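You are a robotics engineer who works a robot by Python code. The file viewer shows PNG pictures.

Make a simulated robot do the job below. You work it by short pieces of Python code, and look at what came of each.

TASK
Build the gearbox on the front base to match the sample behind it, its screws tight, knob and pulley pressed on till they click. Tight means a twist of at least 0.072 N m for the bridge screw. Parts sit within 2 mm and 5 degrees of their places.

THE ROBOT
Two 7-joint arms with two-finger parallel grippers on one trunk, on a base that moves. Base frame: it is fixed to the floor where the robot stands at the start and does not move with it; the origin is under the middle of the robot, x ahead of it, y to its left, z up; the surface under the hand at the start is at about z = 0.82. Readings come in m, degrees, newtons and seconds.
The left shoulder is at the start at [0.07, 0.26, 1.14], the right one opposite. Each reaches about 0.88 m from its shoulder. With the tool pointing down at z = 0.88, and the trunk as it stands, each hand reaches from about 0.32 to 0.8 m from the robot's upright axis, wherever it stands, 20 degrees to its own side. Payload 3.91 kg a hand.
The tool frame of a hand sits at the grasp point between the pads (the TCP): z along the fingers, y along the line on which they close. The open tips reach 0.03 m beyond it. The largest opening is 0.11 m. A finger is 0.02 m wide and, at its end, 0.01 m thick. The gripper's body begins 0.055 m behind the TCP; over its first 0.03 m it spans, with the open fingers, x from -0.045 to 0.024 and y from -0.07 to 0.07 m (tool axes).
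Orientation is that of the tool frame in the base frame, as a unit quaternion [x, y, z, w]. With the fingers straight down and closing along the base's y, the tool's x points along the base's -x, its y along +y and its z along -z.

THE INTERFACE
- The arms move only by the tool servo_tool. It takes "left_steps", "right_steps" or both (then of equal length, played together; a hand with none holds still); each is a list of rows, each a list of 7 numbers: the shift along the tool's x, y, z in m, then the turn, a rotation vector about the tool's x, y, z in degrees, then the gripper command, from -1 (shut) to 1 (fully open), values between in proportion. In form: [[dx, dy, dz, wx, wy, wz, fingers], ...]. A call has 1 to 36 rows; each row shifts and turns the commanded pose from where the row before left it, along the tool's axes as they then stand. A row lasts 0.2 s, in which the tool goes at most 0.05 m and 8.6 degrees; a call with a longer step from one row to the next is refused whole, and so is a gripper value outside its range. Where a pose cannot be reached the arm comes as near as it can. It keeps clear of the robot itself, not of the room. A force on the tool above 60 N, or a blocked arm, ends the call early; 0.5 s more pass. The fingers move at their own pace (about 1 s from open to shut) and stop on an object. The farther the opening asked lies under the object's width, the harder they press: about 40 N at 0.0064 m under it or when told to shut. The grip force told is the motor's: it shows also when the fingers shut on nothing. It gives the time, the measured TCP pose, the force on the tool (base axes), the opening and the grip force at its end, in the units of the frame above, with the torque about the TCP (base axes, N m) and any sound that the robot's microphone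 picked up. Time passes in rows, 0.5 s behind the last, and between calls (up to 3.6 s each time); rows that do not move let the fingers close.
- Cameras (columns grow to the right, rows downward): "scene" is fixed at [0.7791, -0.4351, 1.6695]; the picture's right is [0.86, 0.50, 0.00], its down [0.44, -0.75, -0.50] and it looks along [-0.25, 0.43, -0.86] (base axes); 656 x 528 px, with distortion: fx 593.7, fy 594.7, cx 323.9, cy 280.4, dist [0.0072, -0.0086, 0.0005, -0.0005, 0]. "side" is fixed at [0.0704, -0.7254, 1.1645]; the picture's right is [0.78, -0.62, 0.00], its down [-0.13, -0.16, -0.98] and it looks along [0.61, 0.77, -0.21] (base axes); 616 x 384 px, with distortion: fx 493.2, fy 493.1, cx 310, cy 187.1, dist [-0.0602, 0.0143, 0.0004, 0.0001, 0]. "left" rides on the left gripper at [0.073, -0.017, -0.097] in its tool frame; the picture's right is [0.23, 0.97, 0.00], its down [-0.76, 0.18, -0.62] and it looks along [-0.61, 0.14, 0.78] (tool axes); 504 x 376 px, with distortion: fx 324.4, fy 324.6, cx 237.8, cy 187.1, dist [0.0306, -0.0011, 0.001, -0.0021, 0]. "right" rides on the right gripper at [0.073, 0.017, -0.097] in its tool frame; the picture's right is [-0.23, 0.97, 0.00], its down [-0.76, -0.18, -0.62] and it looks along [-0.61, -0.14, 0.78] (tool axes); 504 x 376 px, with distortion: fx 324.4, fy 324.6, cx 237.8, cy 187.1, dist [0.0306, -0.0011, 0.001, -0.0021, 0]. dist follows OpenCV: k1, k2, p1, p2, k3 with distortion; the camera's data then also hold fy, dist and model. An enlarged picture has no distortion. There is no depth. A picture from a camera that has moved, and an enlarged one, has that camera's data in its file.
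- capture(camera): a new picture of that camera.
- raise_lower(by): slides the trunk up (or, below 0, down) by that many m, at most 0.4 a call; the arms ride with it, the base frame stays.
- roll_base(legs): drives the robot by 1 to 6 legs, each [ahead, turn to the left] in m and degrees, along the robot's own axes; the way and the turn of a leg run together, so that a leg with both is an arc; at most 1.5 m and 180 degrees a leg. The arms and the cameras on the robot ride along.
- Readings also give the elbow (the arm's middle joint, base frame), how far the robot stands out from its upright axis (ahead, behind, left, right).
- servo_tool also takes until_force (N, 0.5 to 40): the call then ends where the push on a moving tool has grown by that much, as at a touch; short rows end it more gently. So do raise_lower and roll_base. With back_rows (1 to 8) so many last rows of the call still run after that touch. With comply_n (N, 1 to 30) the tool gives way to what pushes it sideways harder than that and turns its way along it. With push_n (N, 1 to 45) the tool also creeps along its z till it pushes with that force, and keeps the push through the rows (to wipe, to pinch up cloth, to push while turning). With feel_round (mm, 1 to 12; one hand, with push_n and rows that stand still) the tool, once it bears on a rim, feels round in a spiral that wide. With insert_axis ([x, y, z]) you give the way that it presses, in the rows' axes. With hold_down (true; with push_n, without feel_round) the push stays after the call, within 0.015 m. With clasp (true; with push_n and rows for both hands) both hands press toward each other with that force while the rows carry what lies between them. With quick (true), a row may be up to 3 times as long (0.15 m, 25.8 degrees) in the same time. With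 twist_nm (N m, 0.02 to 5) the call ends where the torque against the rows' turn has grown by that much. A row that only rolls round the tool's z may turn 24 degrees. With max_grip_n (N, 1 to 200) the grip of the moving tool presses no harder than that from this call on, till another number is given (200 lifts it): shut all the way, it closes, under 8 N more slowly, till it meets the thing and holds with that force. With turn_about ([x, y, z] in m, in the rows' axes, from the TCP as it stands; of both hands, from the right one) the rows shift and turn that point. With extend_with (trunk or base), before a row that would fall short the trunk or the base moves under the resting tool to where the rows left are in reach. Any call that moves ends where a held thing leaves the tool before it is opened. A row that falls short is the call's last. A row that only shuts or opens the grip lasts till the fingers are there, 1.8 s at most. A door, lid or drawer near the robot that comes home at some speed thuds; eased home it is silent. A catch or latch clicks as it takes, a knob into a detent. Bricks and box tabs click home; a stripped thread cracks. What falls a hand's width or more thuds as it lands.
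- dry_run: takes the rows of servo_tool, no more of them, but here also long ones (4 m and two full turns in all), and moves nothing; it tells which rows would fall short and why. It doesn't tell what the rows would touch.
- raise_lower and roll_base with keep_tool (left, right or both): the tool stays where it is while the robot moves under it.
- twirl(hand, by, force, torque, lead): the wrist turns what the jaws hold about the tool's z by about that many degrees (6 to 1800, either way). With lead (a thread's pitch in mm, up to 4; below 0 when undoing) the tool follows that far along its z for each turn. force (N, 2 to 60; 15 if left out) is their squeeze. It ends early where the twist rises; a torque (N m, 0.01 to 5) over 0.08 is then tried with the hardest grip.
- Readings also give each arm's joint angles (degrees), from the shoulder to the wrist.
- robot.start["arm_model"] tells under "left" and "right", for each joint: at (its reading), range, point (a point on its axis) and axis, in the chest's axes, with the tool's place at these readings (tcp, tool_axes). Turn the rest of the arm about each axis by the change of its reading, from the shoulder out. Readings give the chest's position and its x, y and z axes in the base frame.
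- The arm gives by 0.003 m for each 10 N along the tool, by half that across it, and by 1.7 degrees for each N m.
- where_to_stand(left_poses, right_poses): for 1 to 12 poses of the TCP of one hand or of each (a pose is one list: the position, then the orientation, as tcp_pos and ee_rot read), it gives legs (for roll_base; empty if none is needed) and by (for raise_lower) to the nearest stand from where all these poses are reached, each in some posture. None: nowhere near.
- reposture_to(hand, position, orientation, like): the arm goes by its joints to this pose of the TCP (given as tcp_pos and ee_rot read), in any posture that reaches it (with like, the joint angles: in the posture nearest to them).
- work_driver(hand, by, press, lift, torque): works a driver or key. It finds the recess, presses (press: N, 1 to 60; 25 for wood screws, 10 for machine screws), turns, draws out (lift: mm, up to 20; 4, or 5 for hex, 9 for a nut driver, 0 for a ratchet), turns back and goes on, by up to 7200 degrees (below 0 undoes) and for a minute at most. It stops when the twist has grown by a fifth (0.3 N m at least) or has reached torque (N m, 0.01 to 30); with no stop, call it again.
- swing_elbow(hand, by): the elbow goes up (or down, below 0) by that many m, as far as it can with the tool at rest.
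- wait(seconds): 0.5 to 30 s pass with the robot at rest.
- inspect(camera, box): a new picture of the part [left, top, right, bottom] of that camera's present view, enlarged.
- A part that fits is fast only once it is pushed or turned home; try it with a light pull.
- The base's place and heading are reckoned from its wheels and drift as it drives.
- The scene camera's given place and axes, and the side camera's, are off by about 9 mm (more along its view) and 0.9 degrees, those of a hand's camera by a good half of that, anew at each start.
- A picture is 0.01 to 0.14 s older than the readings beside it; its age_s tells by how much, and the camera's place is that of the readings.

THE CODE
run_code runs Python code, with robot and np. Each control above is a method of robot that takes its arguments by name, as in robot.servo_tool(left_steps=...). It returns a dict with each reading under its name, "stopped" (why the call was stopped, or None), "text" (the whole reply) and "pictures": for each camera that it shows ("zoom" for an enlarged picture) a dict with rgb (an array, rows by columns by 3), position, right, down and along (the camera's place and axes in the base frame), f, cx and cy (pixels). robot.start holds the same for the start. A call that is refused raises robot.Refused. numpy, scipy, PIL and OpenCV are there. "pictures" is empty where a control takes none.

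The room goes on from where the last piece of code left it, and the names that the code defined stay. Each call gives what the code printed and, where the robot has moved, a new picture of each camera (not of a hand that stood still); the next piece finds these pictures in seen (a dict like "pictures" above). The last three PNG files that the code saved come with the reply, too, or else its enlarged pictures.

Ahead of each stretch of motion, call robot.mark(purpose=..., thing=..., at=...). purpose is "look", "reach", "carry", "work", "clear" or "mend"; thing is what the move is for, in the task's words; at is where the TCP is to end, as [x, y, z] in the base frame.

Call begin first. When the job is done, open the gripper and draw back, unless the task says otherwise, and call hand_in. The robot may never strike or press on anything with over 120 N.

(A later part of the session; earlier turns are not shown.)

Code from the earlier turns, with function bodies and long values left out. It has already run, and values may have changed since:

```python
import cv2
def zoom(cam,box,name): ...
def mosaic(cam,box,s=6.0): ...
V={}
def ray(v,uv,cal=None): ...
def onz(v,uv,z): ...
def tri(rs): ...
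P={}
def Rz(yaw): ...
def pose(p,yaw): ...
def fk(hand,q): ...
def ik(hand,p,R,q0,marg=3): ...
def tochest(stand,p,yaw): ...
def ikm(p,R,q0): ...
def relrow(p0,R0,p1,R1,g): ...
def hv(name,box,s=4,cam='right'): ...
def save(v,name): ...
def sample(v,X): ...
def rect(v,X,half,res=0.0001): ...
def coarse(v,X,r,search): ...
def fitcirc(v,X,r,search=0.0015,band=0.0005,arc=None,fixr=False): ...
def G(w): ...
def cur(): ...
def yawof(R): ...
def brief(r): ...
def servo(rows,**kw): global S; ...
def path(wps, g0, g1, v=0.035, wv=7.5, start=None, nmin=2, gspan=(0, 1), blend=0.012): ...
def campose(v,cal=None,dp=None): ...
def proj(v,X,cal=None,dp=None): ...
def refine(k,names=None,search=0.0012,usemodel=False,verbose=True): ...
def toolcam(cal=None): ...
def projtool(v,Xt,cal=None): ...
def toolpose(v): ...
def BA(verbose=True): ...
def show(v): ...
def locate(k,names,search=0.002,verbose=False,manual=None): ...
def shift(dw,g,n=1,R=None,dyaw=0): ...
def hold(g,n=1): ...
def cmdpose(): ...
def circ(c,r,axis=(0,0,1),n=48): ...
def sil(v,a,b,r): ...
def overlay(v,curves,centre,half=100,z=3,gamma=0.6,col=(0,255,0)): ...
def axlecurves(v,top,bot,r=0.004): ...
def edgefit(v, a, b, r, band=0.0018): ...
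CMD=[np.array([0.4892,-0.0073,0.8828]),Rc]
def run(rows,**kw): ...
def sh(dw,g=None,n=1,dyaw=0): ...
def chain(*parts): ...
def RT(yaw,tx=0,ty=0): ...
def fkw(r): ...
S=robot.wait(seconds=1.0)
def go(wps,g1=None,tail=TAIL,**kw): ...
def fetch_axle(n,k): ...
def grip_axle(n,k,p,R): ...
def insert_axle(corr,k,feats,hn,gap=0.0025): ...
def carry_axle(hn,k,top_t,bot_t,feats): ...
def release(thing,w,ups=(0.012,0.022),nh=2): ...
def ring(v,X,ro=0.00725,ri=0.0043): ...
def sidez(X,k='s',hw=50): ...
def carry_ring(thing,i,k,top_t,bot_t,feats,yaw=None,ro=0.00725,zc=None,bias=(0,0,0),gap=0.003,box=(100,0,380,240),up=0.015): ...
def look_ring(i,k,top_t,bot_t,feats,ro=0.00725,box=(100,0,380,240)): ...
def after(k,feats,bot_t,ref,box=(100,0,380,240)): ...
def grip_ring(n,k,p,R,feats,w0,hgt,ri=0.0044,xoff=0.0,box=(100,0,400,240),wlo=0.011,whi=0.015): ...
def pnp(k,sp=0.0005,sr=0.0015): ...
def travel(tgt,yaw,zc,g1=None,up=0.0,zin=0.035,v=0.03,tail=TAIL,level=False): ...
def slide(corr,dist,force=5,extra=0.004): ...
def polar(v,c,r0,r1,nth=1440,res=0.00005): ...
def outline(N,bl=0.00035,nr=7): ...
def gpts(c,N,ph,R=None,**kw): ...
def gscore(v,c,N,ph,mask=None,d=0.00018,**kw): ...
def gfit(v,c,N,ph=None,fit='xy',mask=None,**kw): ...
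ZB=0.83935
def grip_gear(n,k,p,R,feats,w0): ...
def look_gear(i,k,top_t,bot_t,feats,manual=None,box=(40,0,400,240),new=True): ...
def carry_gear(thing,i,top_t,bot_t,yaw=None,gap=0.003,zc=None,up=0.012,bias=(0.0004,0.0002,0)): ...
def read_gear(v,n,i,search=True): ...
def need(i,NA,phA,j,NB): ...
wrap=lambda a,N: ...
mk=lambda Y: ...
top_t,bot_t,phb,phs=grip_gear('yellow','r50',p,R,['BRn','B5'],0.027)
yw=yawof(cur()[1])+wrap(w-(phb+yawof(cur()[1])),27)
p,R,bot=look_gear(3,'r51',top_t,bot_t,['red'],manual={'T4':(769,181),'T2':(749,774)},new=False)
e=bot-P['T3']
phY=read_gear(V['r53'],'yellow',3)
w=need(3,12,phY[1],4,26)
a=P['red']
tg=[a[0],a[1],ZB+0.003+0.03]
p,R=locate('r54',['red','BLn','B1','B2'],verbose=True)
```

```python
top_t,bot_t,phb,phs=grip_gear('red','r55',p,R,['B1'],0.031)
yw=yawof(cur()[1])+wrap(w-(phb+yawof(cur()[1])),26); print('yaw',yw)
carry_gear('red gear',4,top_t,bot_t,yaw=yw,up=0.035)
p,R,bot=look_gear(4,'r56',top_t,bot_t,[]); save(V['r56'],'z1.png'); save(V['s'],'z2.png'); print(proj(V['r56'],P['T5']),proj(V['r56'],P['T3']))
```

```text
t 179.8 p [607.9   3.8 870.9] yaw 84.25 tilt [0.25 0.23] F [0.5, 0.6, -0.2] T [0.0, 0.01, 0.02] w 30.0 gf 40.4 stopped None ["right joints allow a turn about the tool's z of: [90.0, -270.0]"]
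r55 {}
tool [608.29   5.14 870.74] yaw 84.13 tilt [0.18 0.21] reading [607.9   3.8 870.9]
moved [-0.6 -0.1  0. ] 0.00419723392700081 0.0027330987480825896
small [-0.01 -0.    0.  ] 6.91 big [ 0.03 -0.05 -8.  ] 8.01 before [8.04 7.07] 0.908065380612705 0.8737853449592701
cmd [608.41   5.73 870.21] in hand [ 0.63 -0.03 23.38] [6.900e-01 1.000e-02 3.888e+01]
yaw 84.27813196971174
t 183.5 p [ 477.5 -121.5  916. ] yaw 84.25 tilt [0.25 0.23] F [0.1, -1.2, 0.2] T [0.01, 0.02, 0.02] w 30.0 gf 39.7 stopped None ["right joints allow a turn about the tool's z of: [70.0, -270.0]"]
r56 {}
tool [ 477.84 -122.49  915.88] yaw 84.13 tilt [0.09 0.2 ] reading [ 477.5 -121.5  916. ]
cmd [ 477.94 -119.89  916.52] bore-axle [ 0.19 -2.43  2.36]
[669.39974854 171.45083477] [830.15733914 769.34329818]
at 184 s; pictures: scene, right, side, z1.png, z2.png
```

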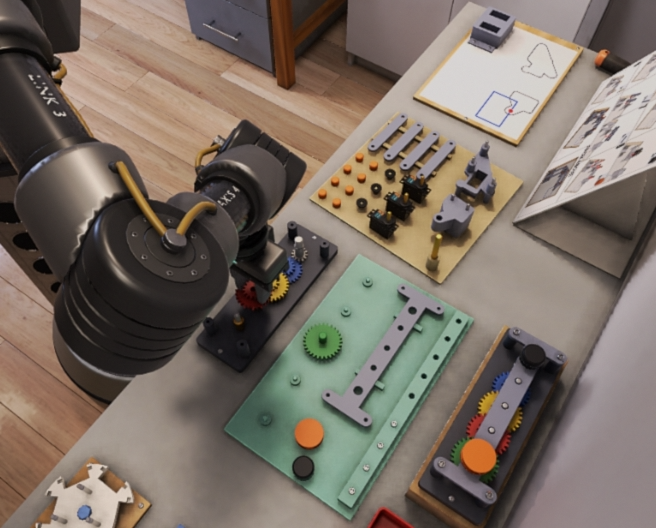

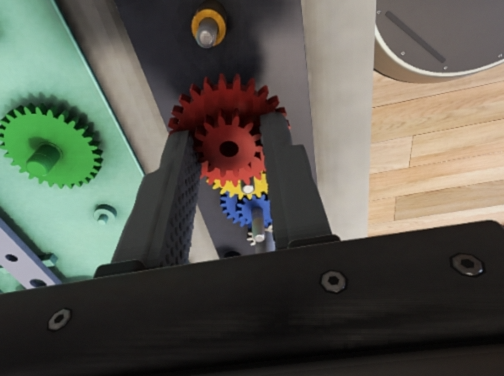

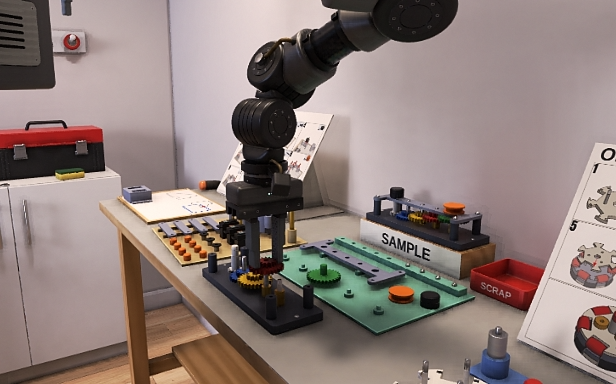

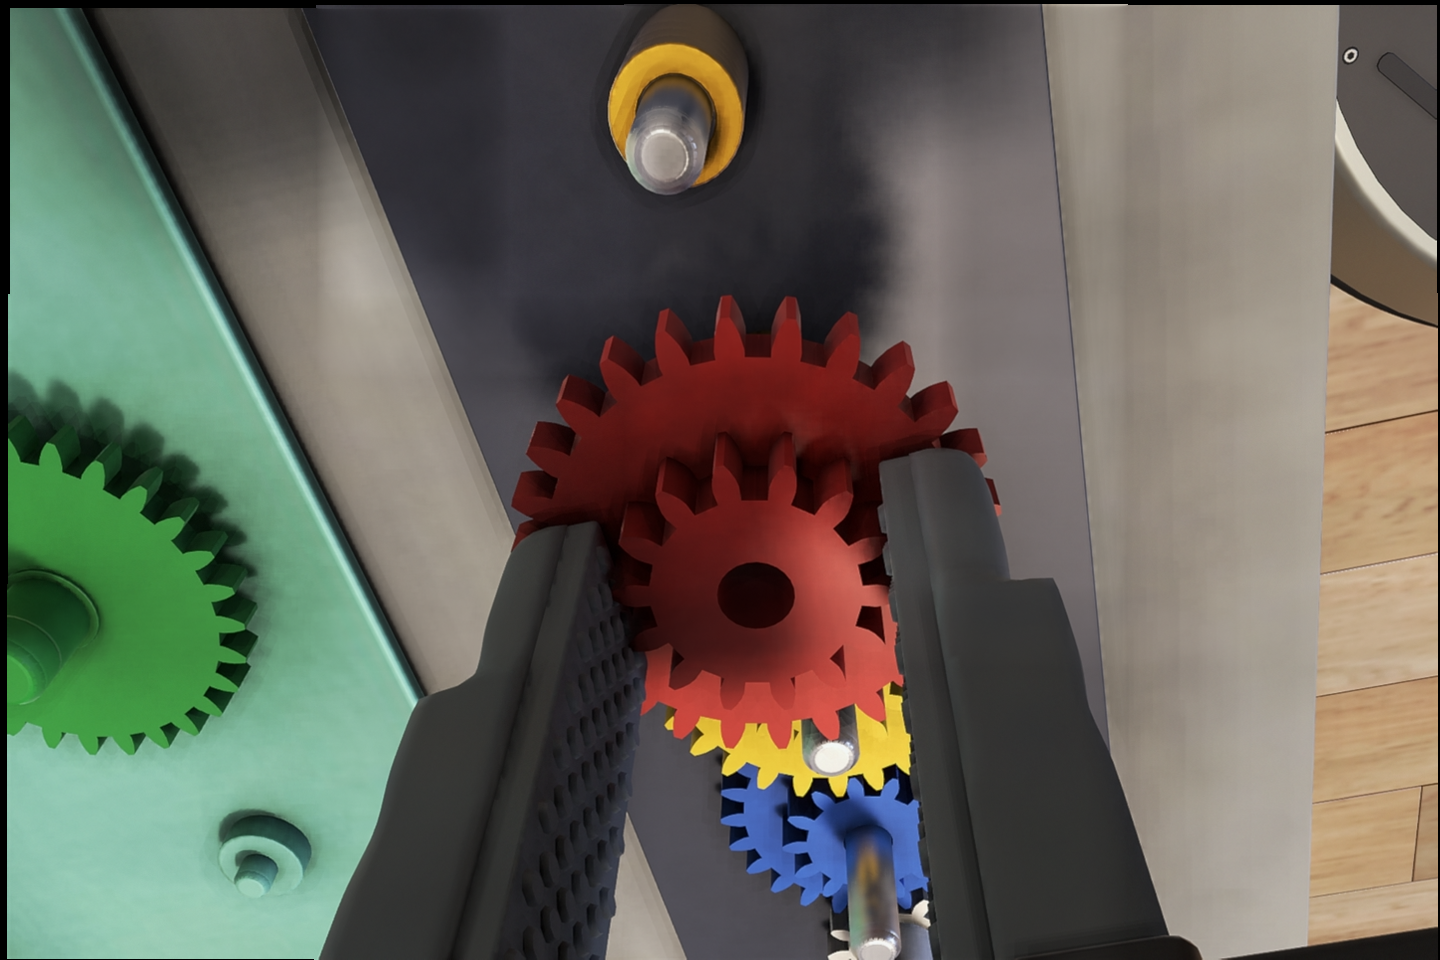

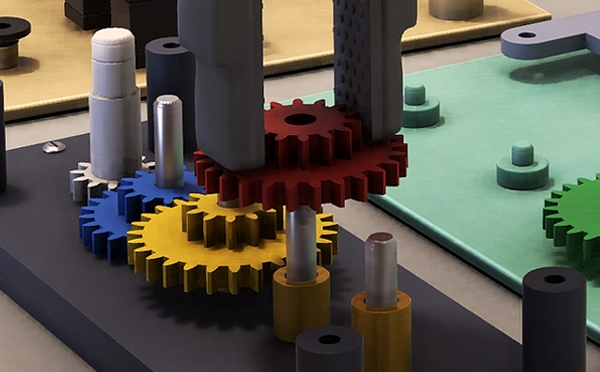

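```python
p,R,bot=look_gear(4,'r56',top_t,bot_t,[],manual={'T5':(664,155),'T3':(831,758)},new=False)
e=bot-P['T4']; print('phase',(phb+yawof(R))%(360/26),w)
assert np.linalg.norm(e[:2])<0.002
r=slide(-0.8*e[:2],e[2]+0.0246)
p,R,d=after('r57',[],bot_t,P['H4']+[0,0,0.016],box=(100,0,400,240)); save(sidez(P['H4']+[0,0,0.02]),'z1.png'); save(V['r57'],'z2.png')
```

```text
r56 {'T5': 0.8, 'T3': 1.3}
tool [ 478.07 -121.06  916.4 ] yaw 83.88 tilt [0.1  0.26] reading [ 477.5 -121.5  916. ]
cmd [ 477.94 -119.89  916.52] bore-axle [ 0.43 -0.96  2.88]
phase 7.771618271170425 8.166563082137458
t 186.2 p [ 477.  -120.2  893. ] yaw 84.25 tilt [0.08 0.08] F [-1.4, -0.6, -0.5] T [-0.05, 0.0, 0.0] w 30.0 gf 40.2 stopped stopped in row 11 (right hand): the force on the tool changed by as much as was asked; the commanded pose now lies on the row's line, as far along as the tool got ["right joints allow a turn about the tool's z of: [70.0, -270.0]", "stopped in row 11 (right hand): the force on the tool changed by as much as was asked; the commanded pose now lies on the row's line, as far along as the tool got"]
r57 {}
tool [ 477.22 -119.56  892.55] yaw 84.13 tilt [0.2  0.21] reading [ 477.  -120.2  893. ]
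cmd [ 477.59 -119.12  893.  ] bottom-seat [-0.36  0.52  3.63]
at 186 s; pictures: scene, right, side, z1.png, z2.png
```

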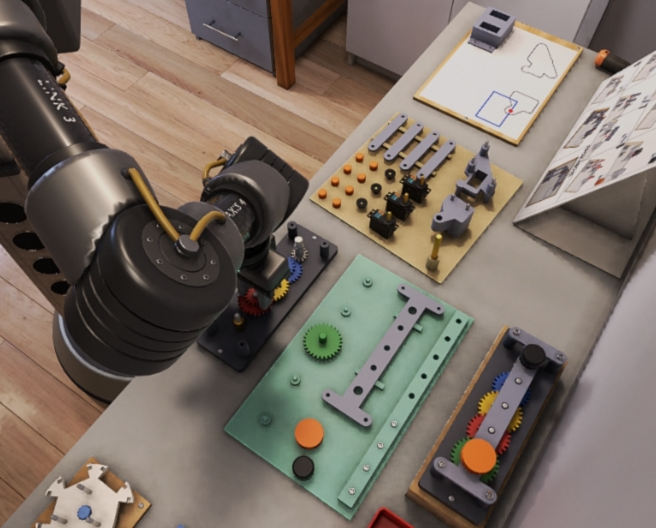

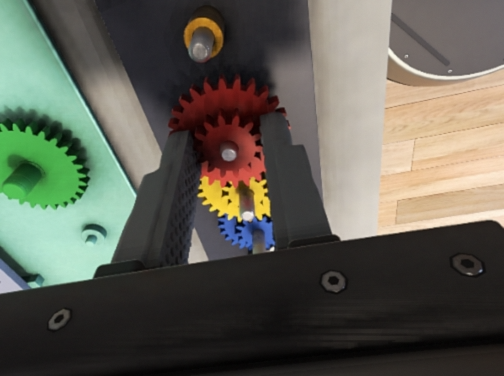

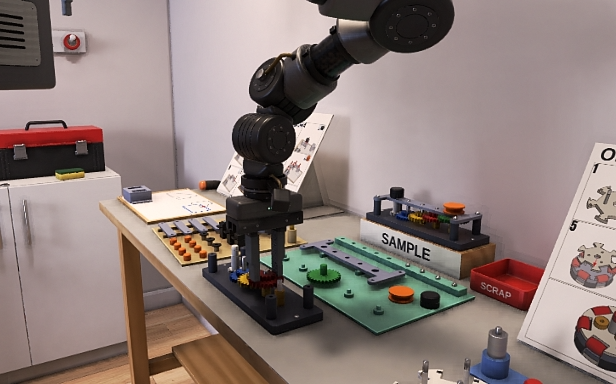

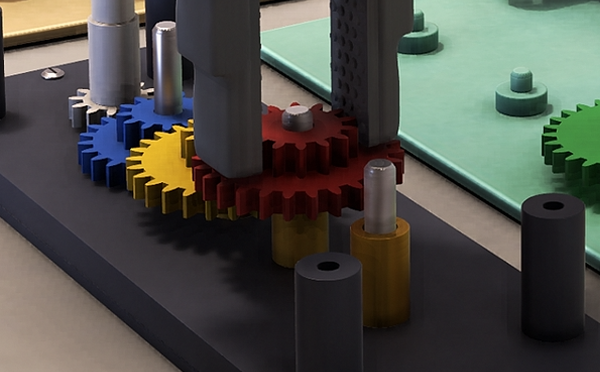

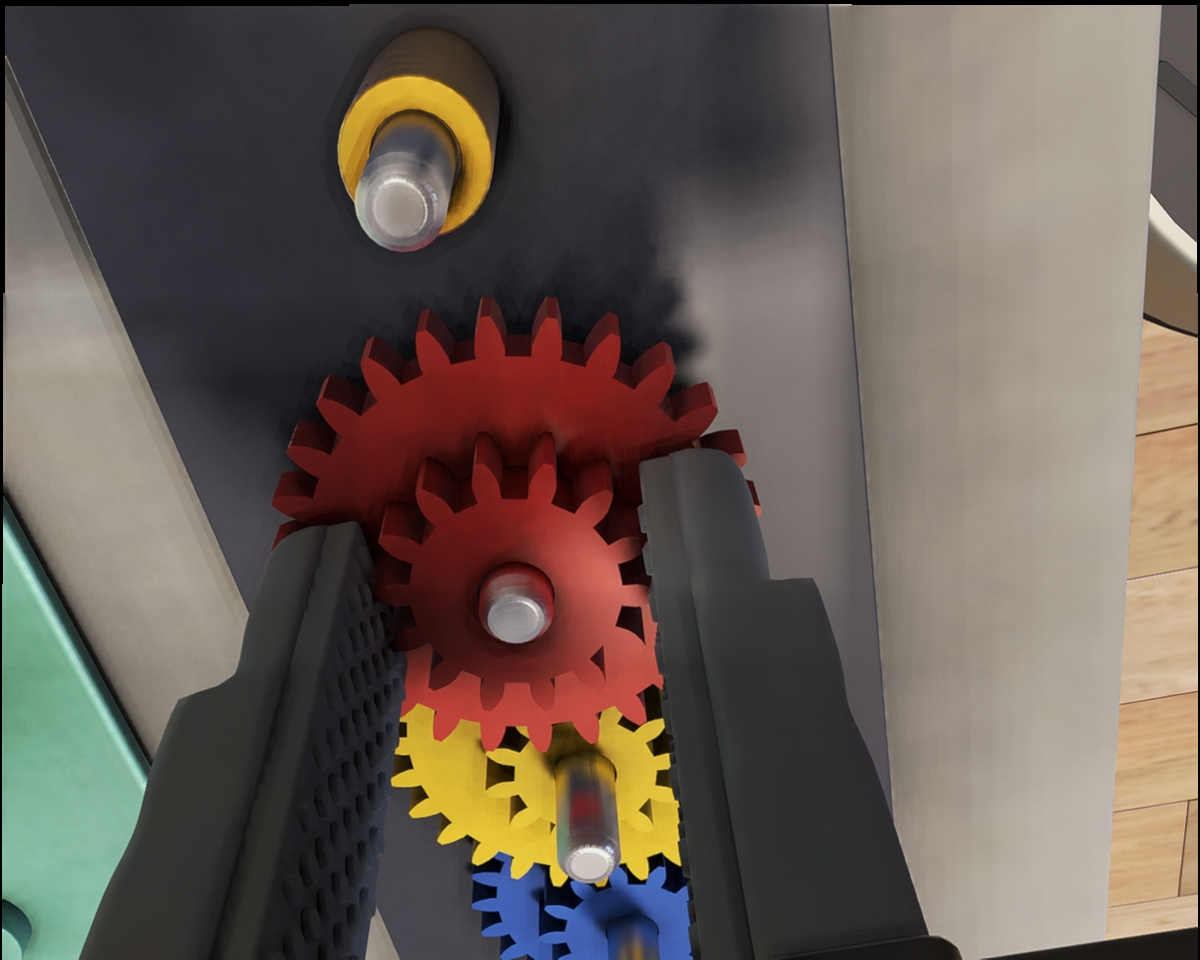

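```python
p,R,bot=look_gear(4,'r57',top_t,bot_t,[],manual={'T5':(401,207),'T3':(589,864)},new=False)
v=V['r57']; top=p+R.apply(top_t)
mk2=lambda Y:(lambda t:((np.abs(t[:,1]+0.003)<0.010)|(t[:,0]>0.015)).astype(float))(R.inv().apply(Y-p))
print(gfit(v,top,14,mask=mk2),top); print(gfit(v,top-[0,0,0.008],26,mask=mk2))
print(gfit(v,P['H3']+[0,0,0.02355],12,mask=lambda Y:(Y[:,1]>P['H3'][1]-0.008)*(np.abs(Y[:,0]-P['H3'][0]-0.004)<0.014)),P['H3'])
z=mosaic('right',[200,160,284,223],6); save(z,'z1.png')
z=mosaic('side',[225,262,285,300],6); save(cv2.resize(z['rgb'],None,fx=2.5,fy=2.5,interpolation=cv2.INTER_CUBIC),'z2.png')
```

```text
r57 {'T5': 0.2, 'T3': 0.3}
tool [ 477.96 -119.52  893.95] yaw 84.16 tilt [0.21 0.25] reading [ 477.  -120.2  893. ]
cmd [ 477.59 -119.12  893.  ] bore-axle [  0.4    0.58 -19.57]
(array([ 0.47795685, -0.12011672,  0.87056151]), np.float64(6.978111337686428), np.float64(1.0558752830730165)) [ 0.47801801 -0.12004579  0.87056151]
(array([ 0.47806167, -0.11997821,  0.86256151]), np.float64(7.931535450506593), np.float64(0.96686456710813))
(array([ 0.4814618 , -0.0828865 ,  0.85757666]), np.float64(24.214524429880566), np.float64(1.0369224548339844)) [ 0.48145664 -0.08283713  0.83402666]
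at 186 s; pictures: z1.png, z2.png
```

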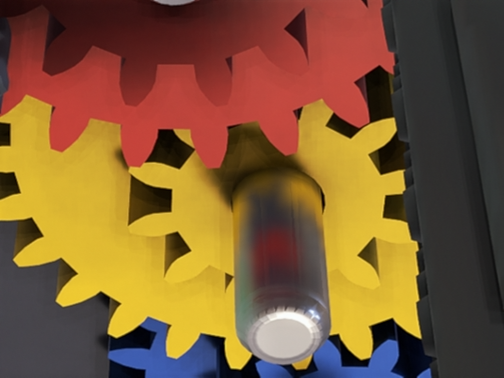

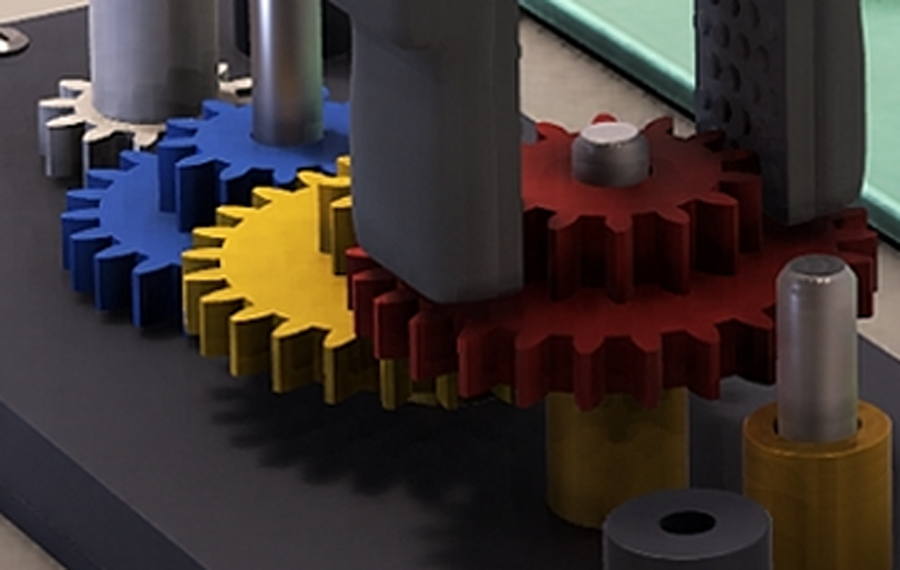

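```python
r=run(sh([-0.0004,-0.0007,0],-1,1)+sh([0,0,-0.009],-1,8),until_force=6)
p,R,d=after('r58',[],bot_t,P['H4']+[0,0,0.016],box=(100,0,400,240)); save(sidez(P['H4']+[0,0,0.02]),'z1.png'); save(V['r58'],'z2.png')
```

```text
t 188.6 p [ 476.1 -121.   888. ] yaw 84.25 tilt [0.25 0.23] F [0.9, 0.0, -0.1] T [0.01, -0.01, -0.01] w 30.0 gf 40.5 stopped stopped in row 9 (right hand): the force on the tool changed by as much as was asked; the commanded pose now lies on the row's line, as far along as the tool got ["right joints allow a turn about the tool's z of: [70.0, -270.0]", "stopped in row 9 (right hand): the force on the tool changed by as much as was asked; the commanded pose now lies on the row's line, as far along as the tool got"]
r58 {}
tool [ 476.89 -121.09  889.07] yaw 84.14 tilt [0.19 0.31] reading [ 476.1 -121.   888. ]
cmd [ 477.19 -119.82  888.  ] bottom-seat [-0.7  -0.95  0.15]
at 189 s; pictures: scene, right, side, z1.png, z2.png
```

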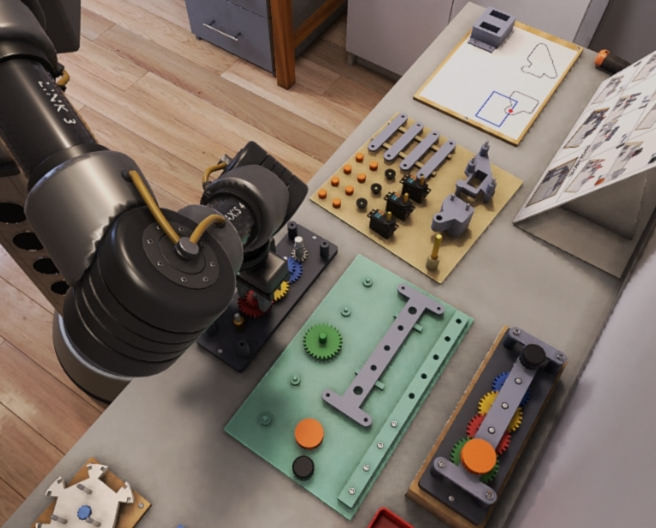

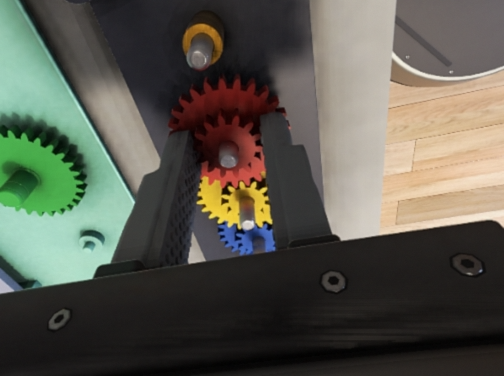

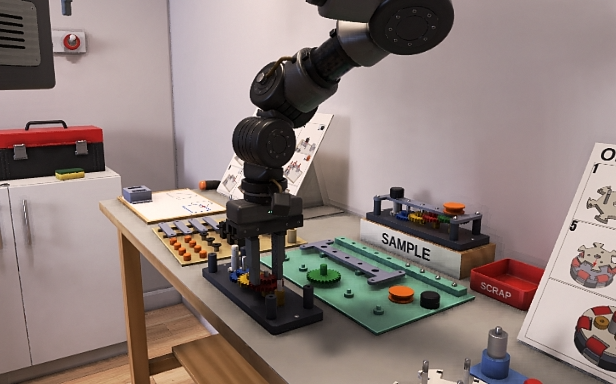

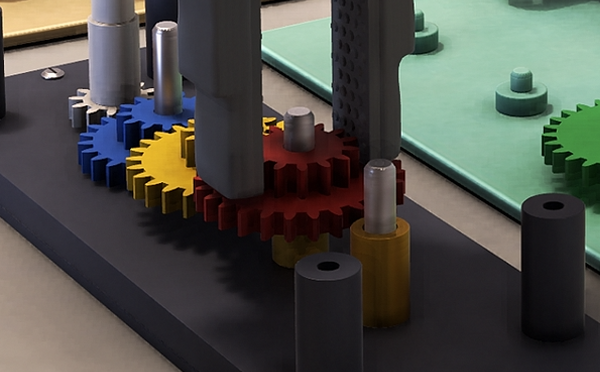

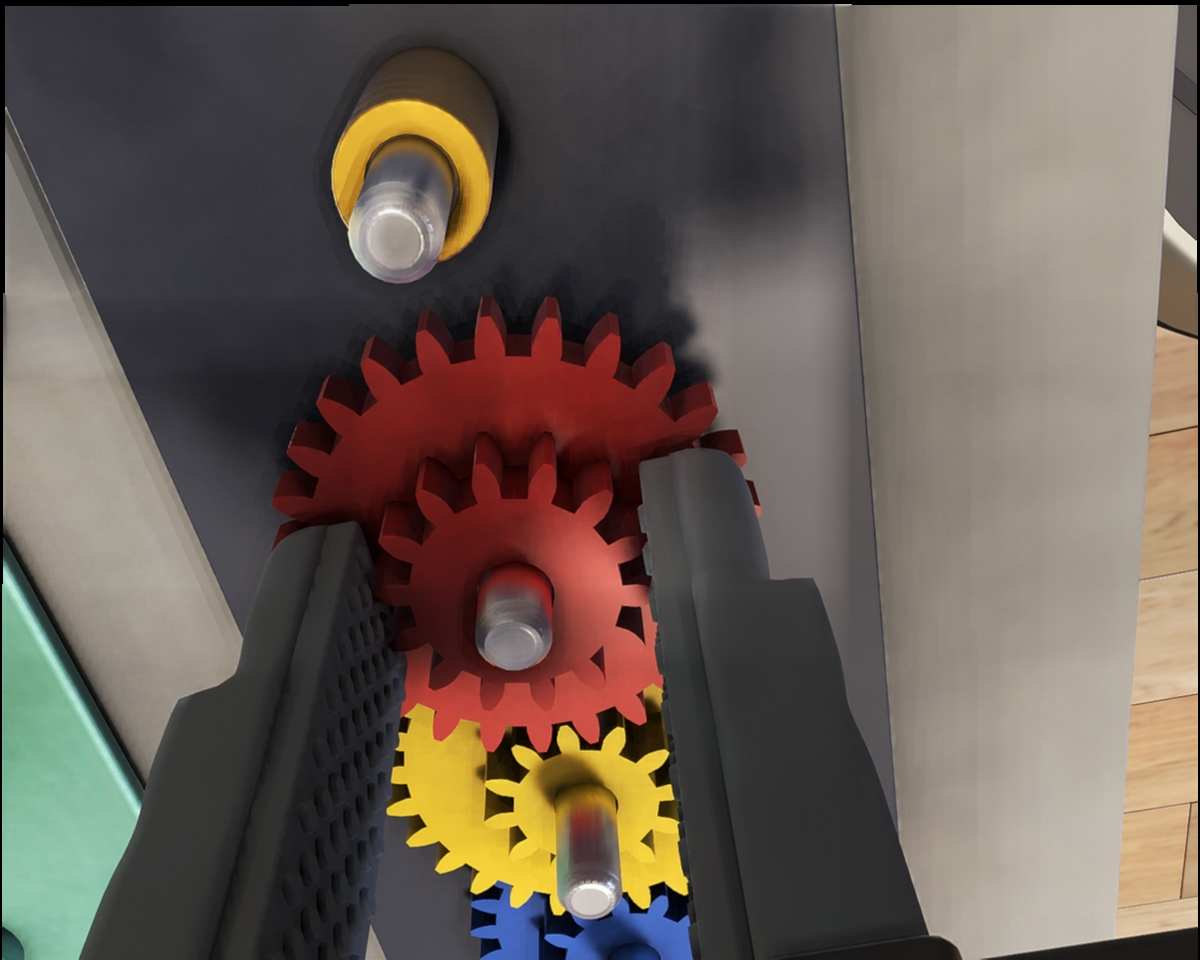

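```python
p,R,bot=look_gear(4,'r58',top_t,bot_t,[],manual={'T5':(395,238),'T3':(590,901)},new=False)
CMD[0]=np.array([0.4773,-0.1202,0.8888]); CMD[1]=RT(84.15,0.2,0.25)
release('red gear',0.040,ups=(0.012,0.018))
hv('r59',[100,0,400,240],4); p,R=locate('r59',[])
phR=read_gear(V['r59'],'red',4); w=need(4,14,phR[1],5,28); print('green needs',w,'turn',wrap(w-0.62,28))
a=P['green']; tg=[a[0],a[1],0.8728]
robot.mark(purpose='reach',thing='green gear',at=[float(x) for x in tg])
run(travel(tg,84.24,0.925,G(0.022),zin=0.035,level=True))
hv('r60',[40,0,420,240],4); p,R=locate('r60',['B5','B4','B3','B2'],verbose=True)
print('cmd',np.round(CMD[0]*1000,2),'in tool',np.round(R.inv().apply(a-p)*1000,2)); save(V['r59'],'z1.png'); save(V['r60'],'z2.png')
```

```text
r58 {'T5': 0.2, 'T3': 0.2}
tool [ 477.63 -120.38  888.54] yaw 84.12 tilt [0.19 0.28] reading [ 476.1 -121.   888. ]
cmd [ 477.19 -119.82  888.  ] bore-axle [  0.05  -0.26 -24.98]
t 190.1 p [ 477.2 -120.7  918.8] yaw 84.25 tilt [0.25 0.23] F [0.4, -0.3, -0.6] T [-0.02, -0.02, -0.01] w 39.5 gf 0.0 stopped None ["right joints allow a turn about the tool's z of: [70.0, -270.0]"]
r59 {}
tool [ 478.09 -118.65  918.5 ] yaw 84.16 tilt [0.15 0.27] reading [ 477.2 -120.7  918.8]
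red 26 off [0.75 1.22] phase 7.99 score 1.91
red 14 off [0.81 1.13] phase 6.77 score 1.86
green needs 0.7894724305182486 turn 0.16947243051824845
t 193.4 p [ 595.7 -122.3  873.5] yaw 84.25 tilt [ 0.15 -0.17] F [-0.1, -0.4, 0.1] T [-0.02, 0.01, -0.02] w 21.8 gf 0.0 stopped None ["right joints allow a turn about the tool's z of: [90.0, -250.0]"]
r60 B4:ok d[ 0.93 -0.03] r4.72 e0.023; B3:ok d[1.   0.11] r4.72 e0.024
r60 {'B4': 0.1, 'B3': 0.1}
tool [ 596.23 -122.96  872.56] yaw 84.21 tilt [ 0.19 -0.05] reading [ 595.7 -122.3  873.5]
cmd [ 596.23 -123.39  872.8 ] in tool [4.300e-01 1.000e-02 1.487e+01]
at 193 s; pictures: scene, right, side, z1.png, z2.png
```

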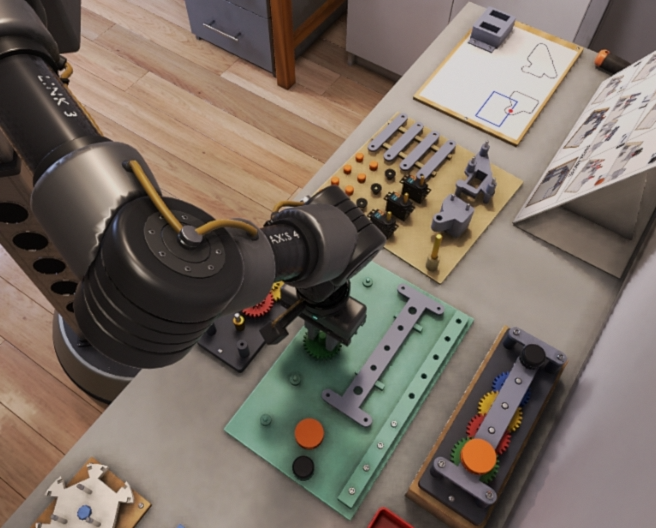

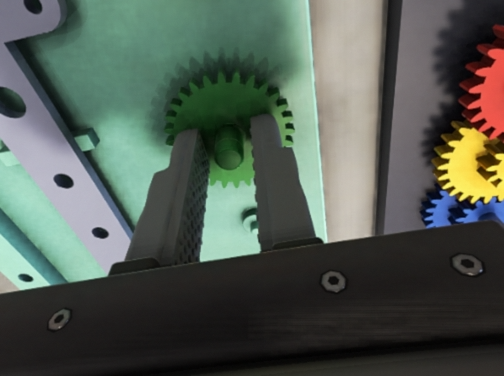

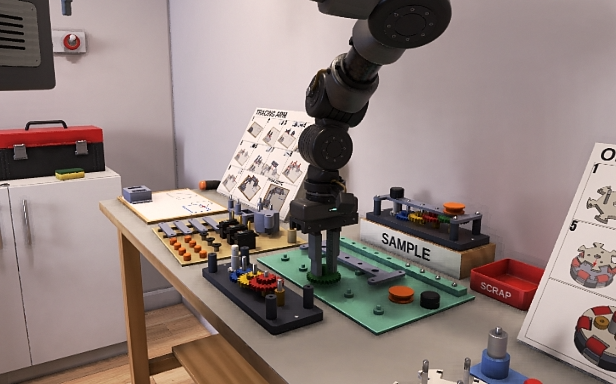

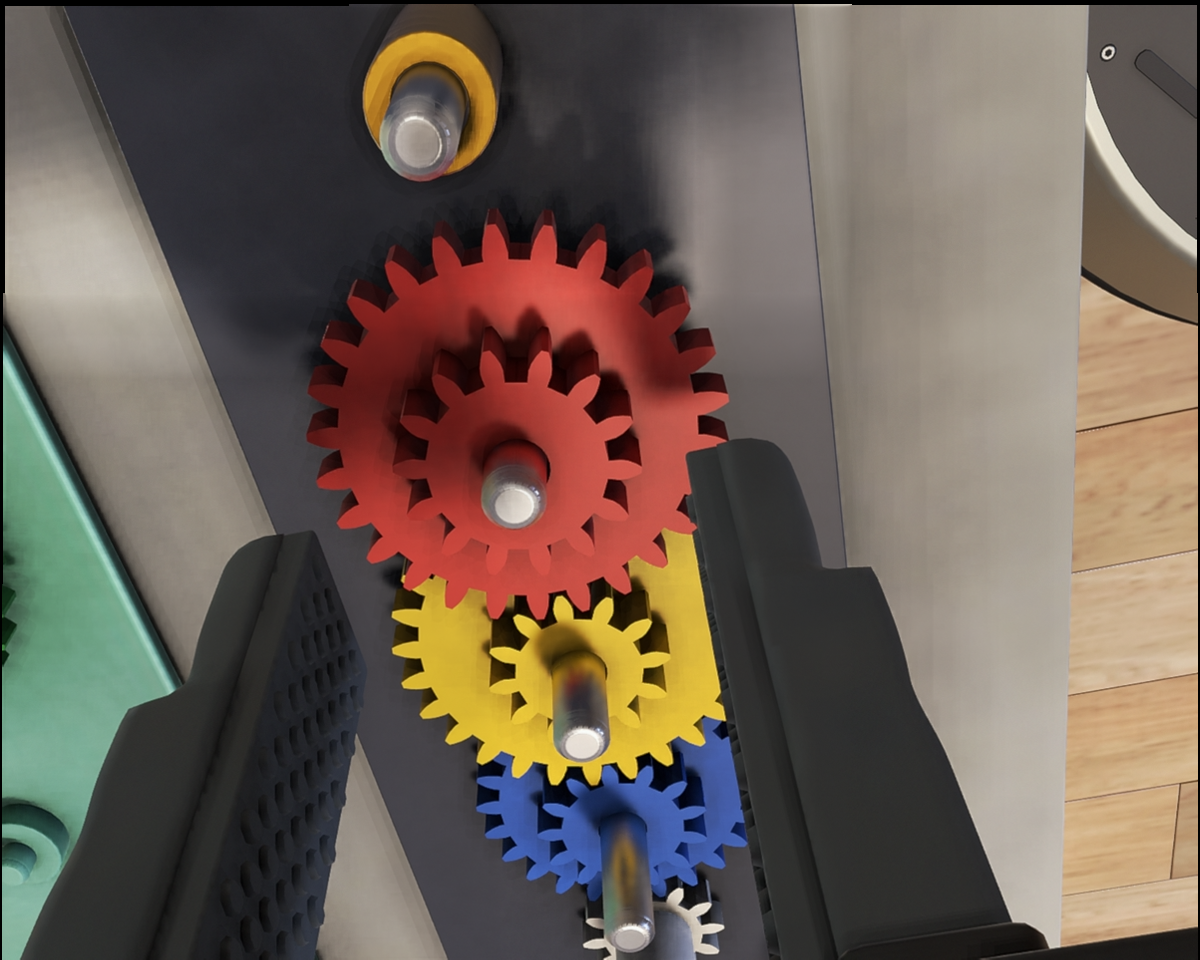

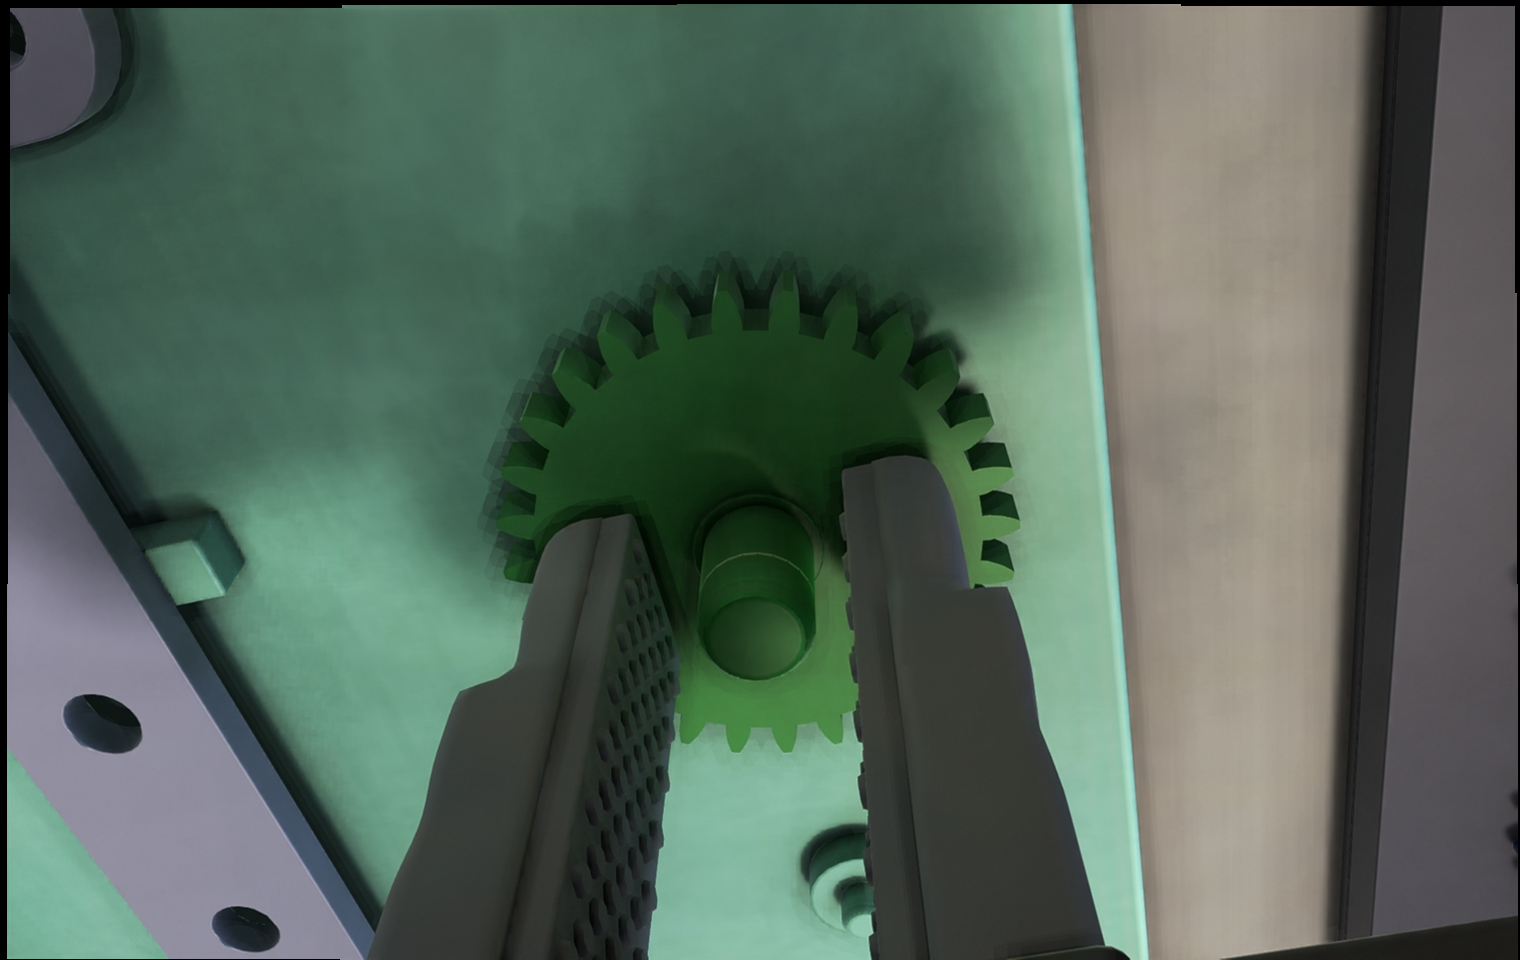

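```python
pa,Ra=p,R
locate('r59',[],manual={'T5':(419,145),'T4':(514,505),'T3':(582,743),'T2':(632,937)})
phR=read_gear(V['r59'],'red',4); w=need(4,14,phR[1],5,28)
p,R=pa,Ra
d=a-(0.7*p+0.3*CMD[0])-R.apply([0,-0.0001,0]); d[2]=0
run(sh(d,G(0.018))+hold(G(0.015))+hold(-1,2))
hv('r61',[40,0,420,240],4); p,R=locate('r61',['B4','B3']); v=V['r61']
mkg=lambda Y:(lambda t:(t[:,0]>0.004).astype(float))(R.inv().apply(Y-p))
c,ph,sc=gfit(v,[a[0],a[1],ZB],28,mask=mkg); print(np.round((c-a)*1000,2),ph,sc)
bot_t=R.inv().apply(c-[0,0,0.00755]-p); top_t=R.inv().apply(c+[0,0,0.0183]-p); phb=ph-yawof(R); print(np.round(bot_t*1000,2))
assert 0.009<S['right_gripper_width']<0.013
CMD[0]=(CMD[0]+p)/2
yw=yawof(cur()[1])+wrap(w-ph,28); print(w,yw)
carry_gear('green gear',5,top_t,bot_t,yaw=yw,up=0.035,bias=(0.0003,0.0,0))
p,R,bot=look_gear(5,'r62',top_t,bot_t,['PRn','PRf']); save(V['r62'],'z1.png'); save(V['s'],'z2.png')
c2,ph2,sc=gfit(V['r62'],bot+[0,0,0.00755],28,mask=mkg); print(np.round((c2-bot)*1000,2),ph2,sc)
```

```text
r59 {'T5': 0.9, 'T4': 2.2, 'T3': 1.7, 'T2': 0.5}
tool [ 477.15 -120.51  919.43] yaw 84.17 tilt [0.13 0.24] reading [ 477.2 -120.7  918.8]
red 26 off [-0.04 -0.28] phase 7.98 score 2.04
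red 14 off [-0.02 -0.28] phase 6.94 score 1.95
t 194.6 p [ 596.1 -124.5  872.6] yaw 84.25 tilt [ 0.16 -0.01] F [0.9, 0.4, -0.3] T [0.03, 0.0, 0.01] w 11.5 gf 40.4 stopped None ["right joints allow a turn about the tool's z of: [90.0, -250.0]"]
r61 {'B4': 0.2, 'B3': 0.2}
tool [ 595.86 -123.58  872.72] yaw 84.13 tilt [ 0.07 -0.11] reading [ 596.1 -124.5  872.6]
[ -0.15  -0.11 -18.34] 0.3638290042185514 0.746593203507362
[-0.16 -0.15 40.92]
0.7044878743724006 84.5875467087325
t 198.1 p [ 473.1 -163.6  917.9] yaw 84.73 tilt [-0.18 -0.32] F [-0.1, 0.7, -0.5] T [-0.04, 0.02, 0.01] w 11.5 gf 39.9 stopped None ["right joints allow a turn about the tool's z of: [70.0, -260.0]"]
r62 {'PRn': 0.4, 'PRf': 0.4}
tool [ 473.81 -161.9   918.19] yaw 84.60 tilt [-0.09 -0.34] reading [ 473.1 -163.6  917.9]
cmd [ 473.41 -162.57  918.55] bore-axle [0.52 0.43 2.63]
[0.09 0.08 7.55] 0.7429594610193586 0.885287508527082
at 198 s; pictures: scene, right, side, z1.png, z2.png
```

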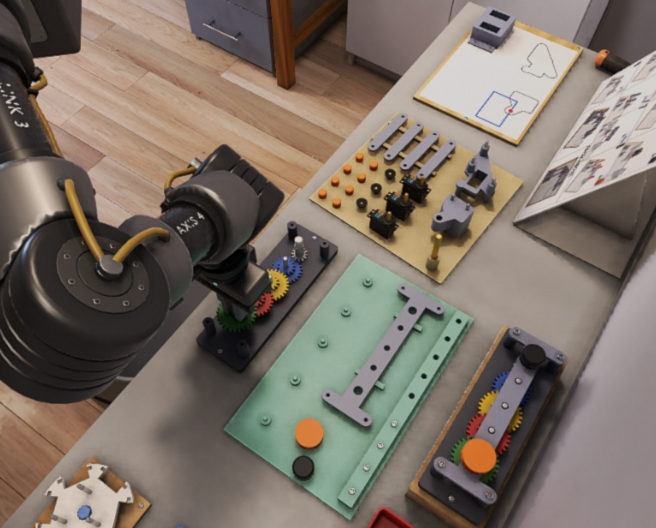

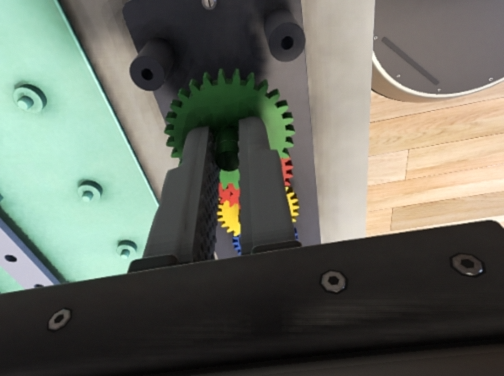

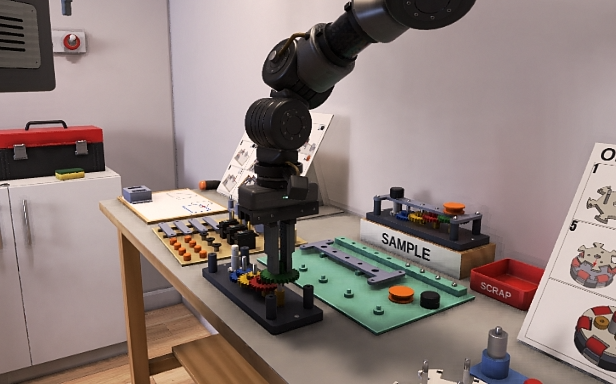

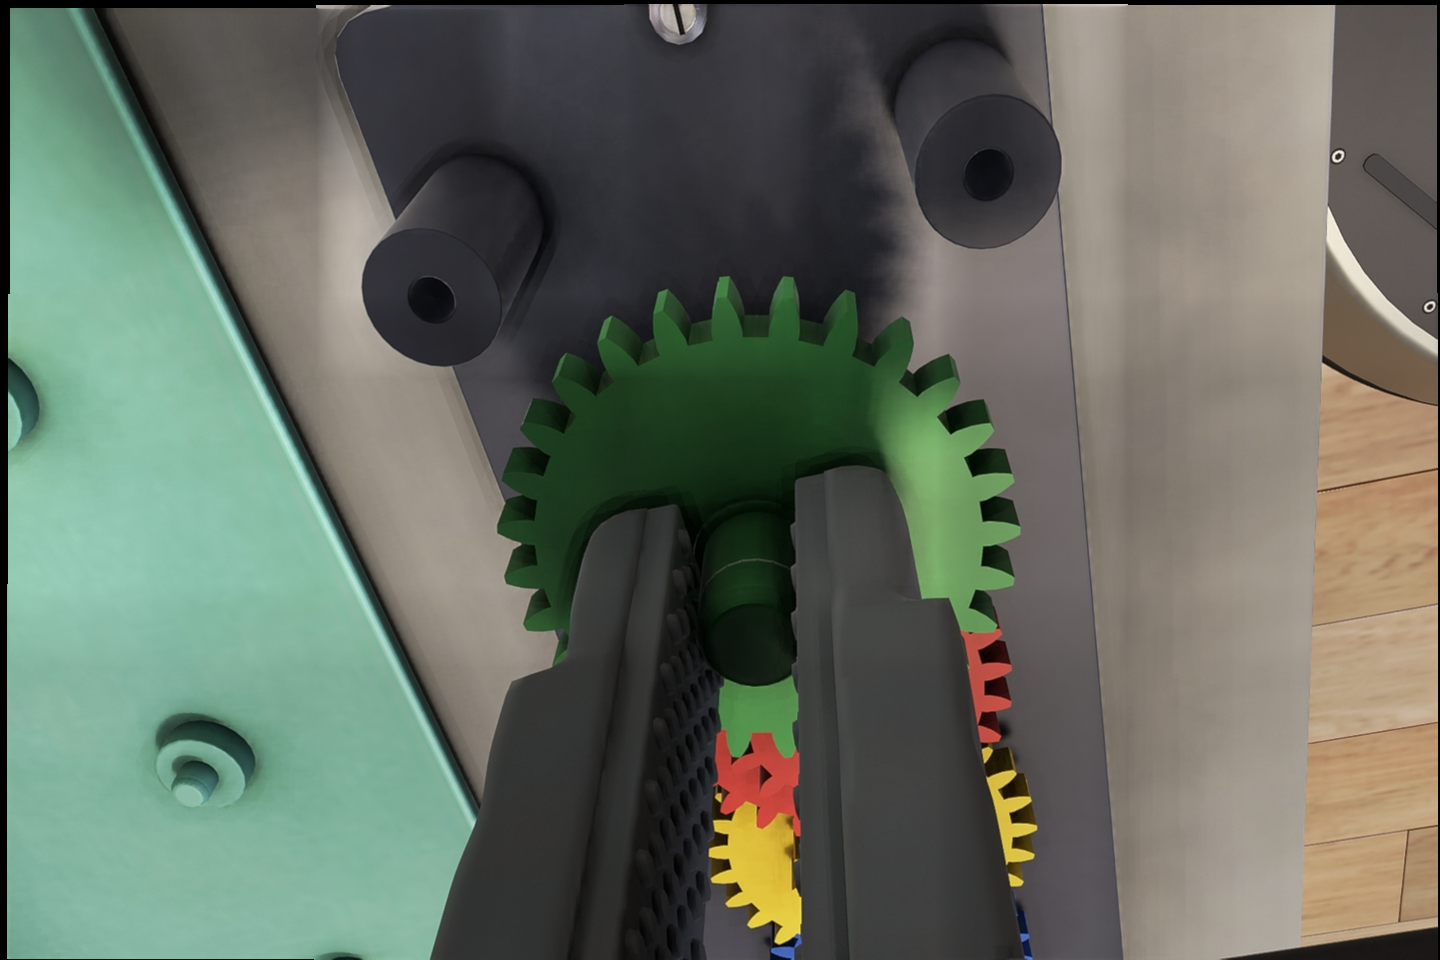

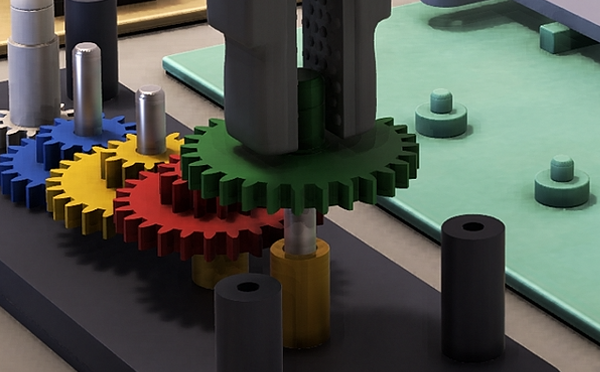

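```python
r=run(sh([-0.0005,-0.0007,-0.0008],-1)+sh([0,0,-0.0008],-1)+sh([0,0,-0.016],-1,8)+sh([0,0,-0.006],-1,5),until_force=6)
p,R,d=after('r63',['PRn','PRf'],bot_t,P['H5']+[0,0,0.024],box=(100,0,400,240)); save(sidez(P['H5']+[0,0,0.03]),'z1.png')
```

```text
t 201.7 p [ 471.6 -163.1  898.6] yaw 84.73 tilt [-0.18 -0.32] F [0.3, -0.3, 0.8] T [0.0, -0.01, -0.02] w 11.5 gf 40.0 stopped stopped in row 15 (right hand): the force on the tool changed by as much as was asked; the commanded pose now lies on the row's line, as far along as the tool got ["right joints allow a turn about the tool's z of: [80.0, -260.0]", "stopped in row 15 (right hand): the force on the tool changed by as much as was asked; the commanded pose now lies on the row's line, as far along as the tool got"]
r63 {'PRn': 0.0, 'PRf': 0.0}
tool [ 472.96 -162.43  898.63] yaw 84.66 tilt [-0.12 -0.21] reading [ 471.6 -163.1  898.6]
cmd [ 472.91 -163.27  898.6 ] bottom-seat [-0.35 -0.01 -0.32]
at 202 s; pictures: scene, right, side, z1.png
```

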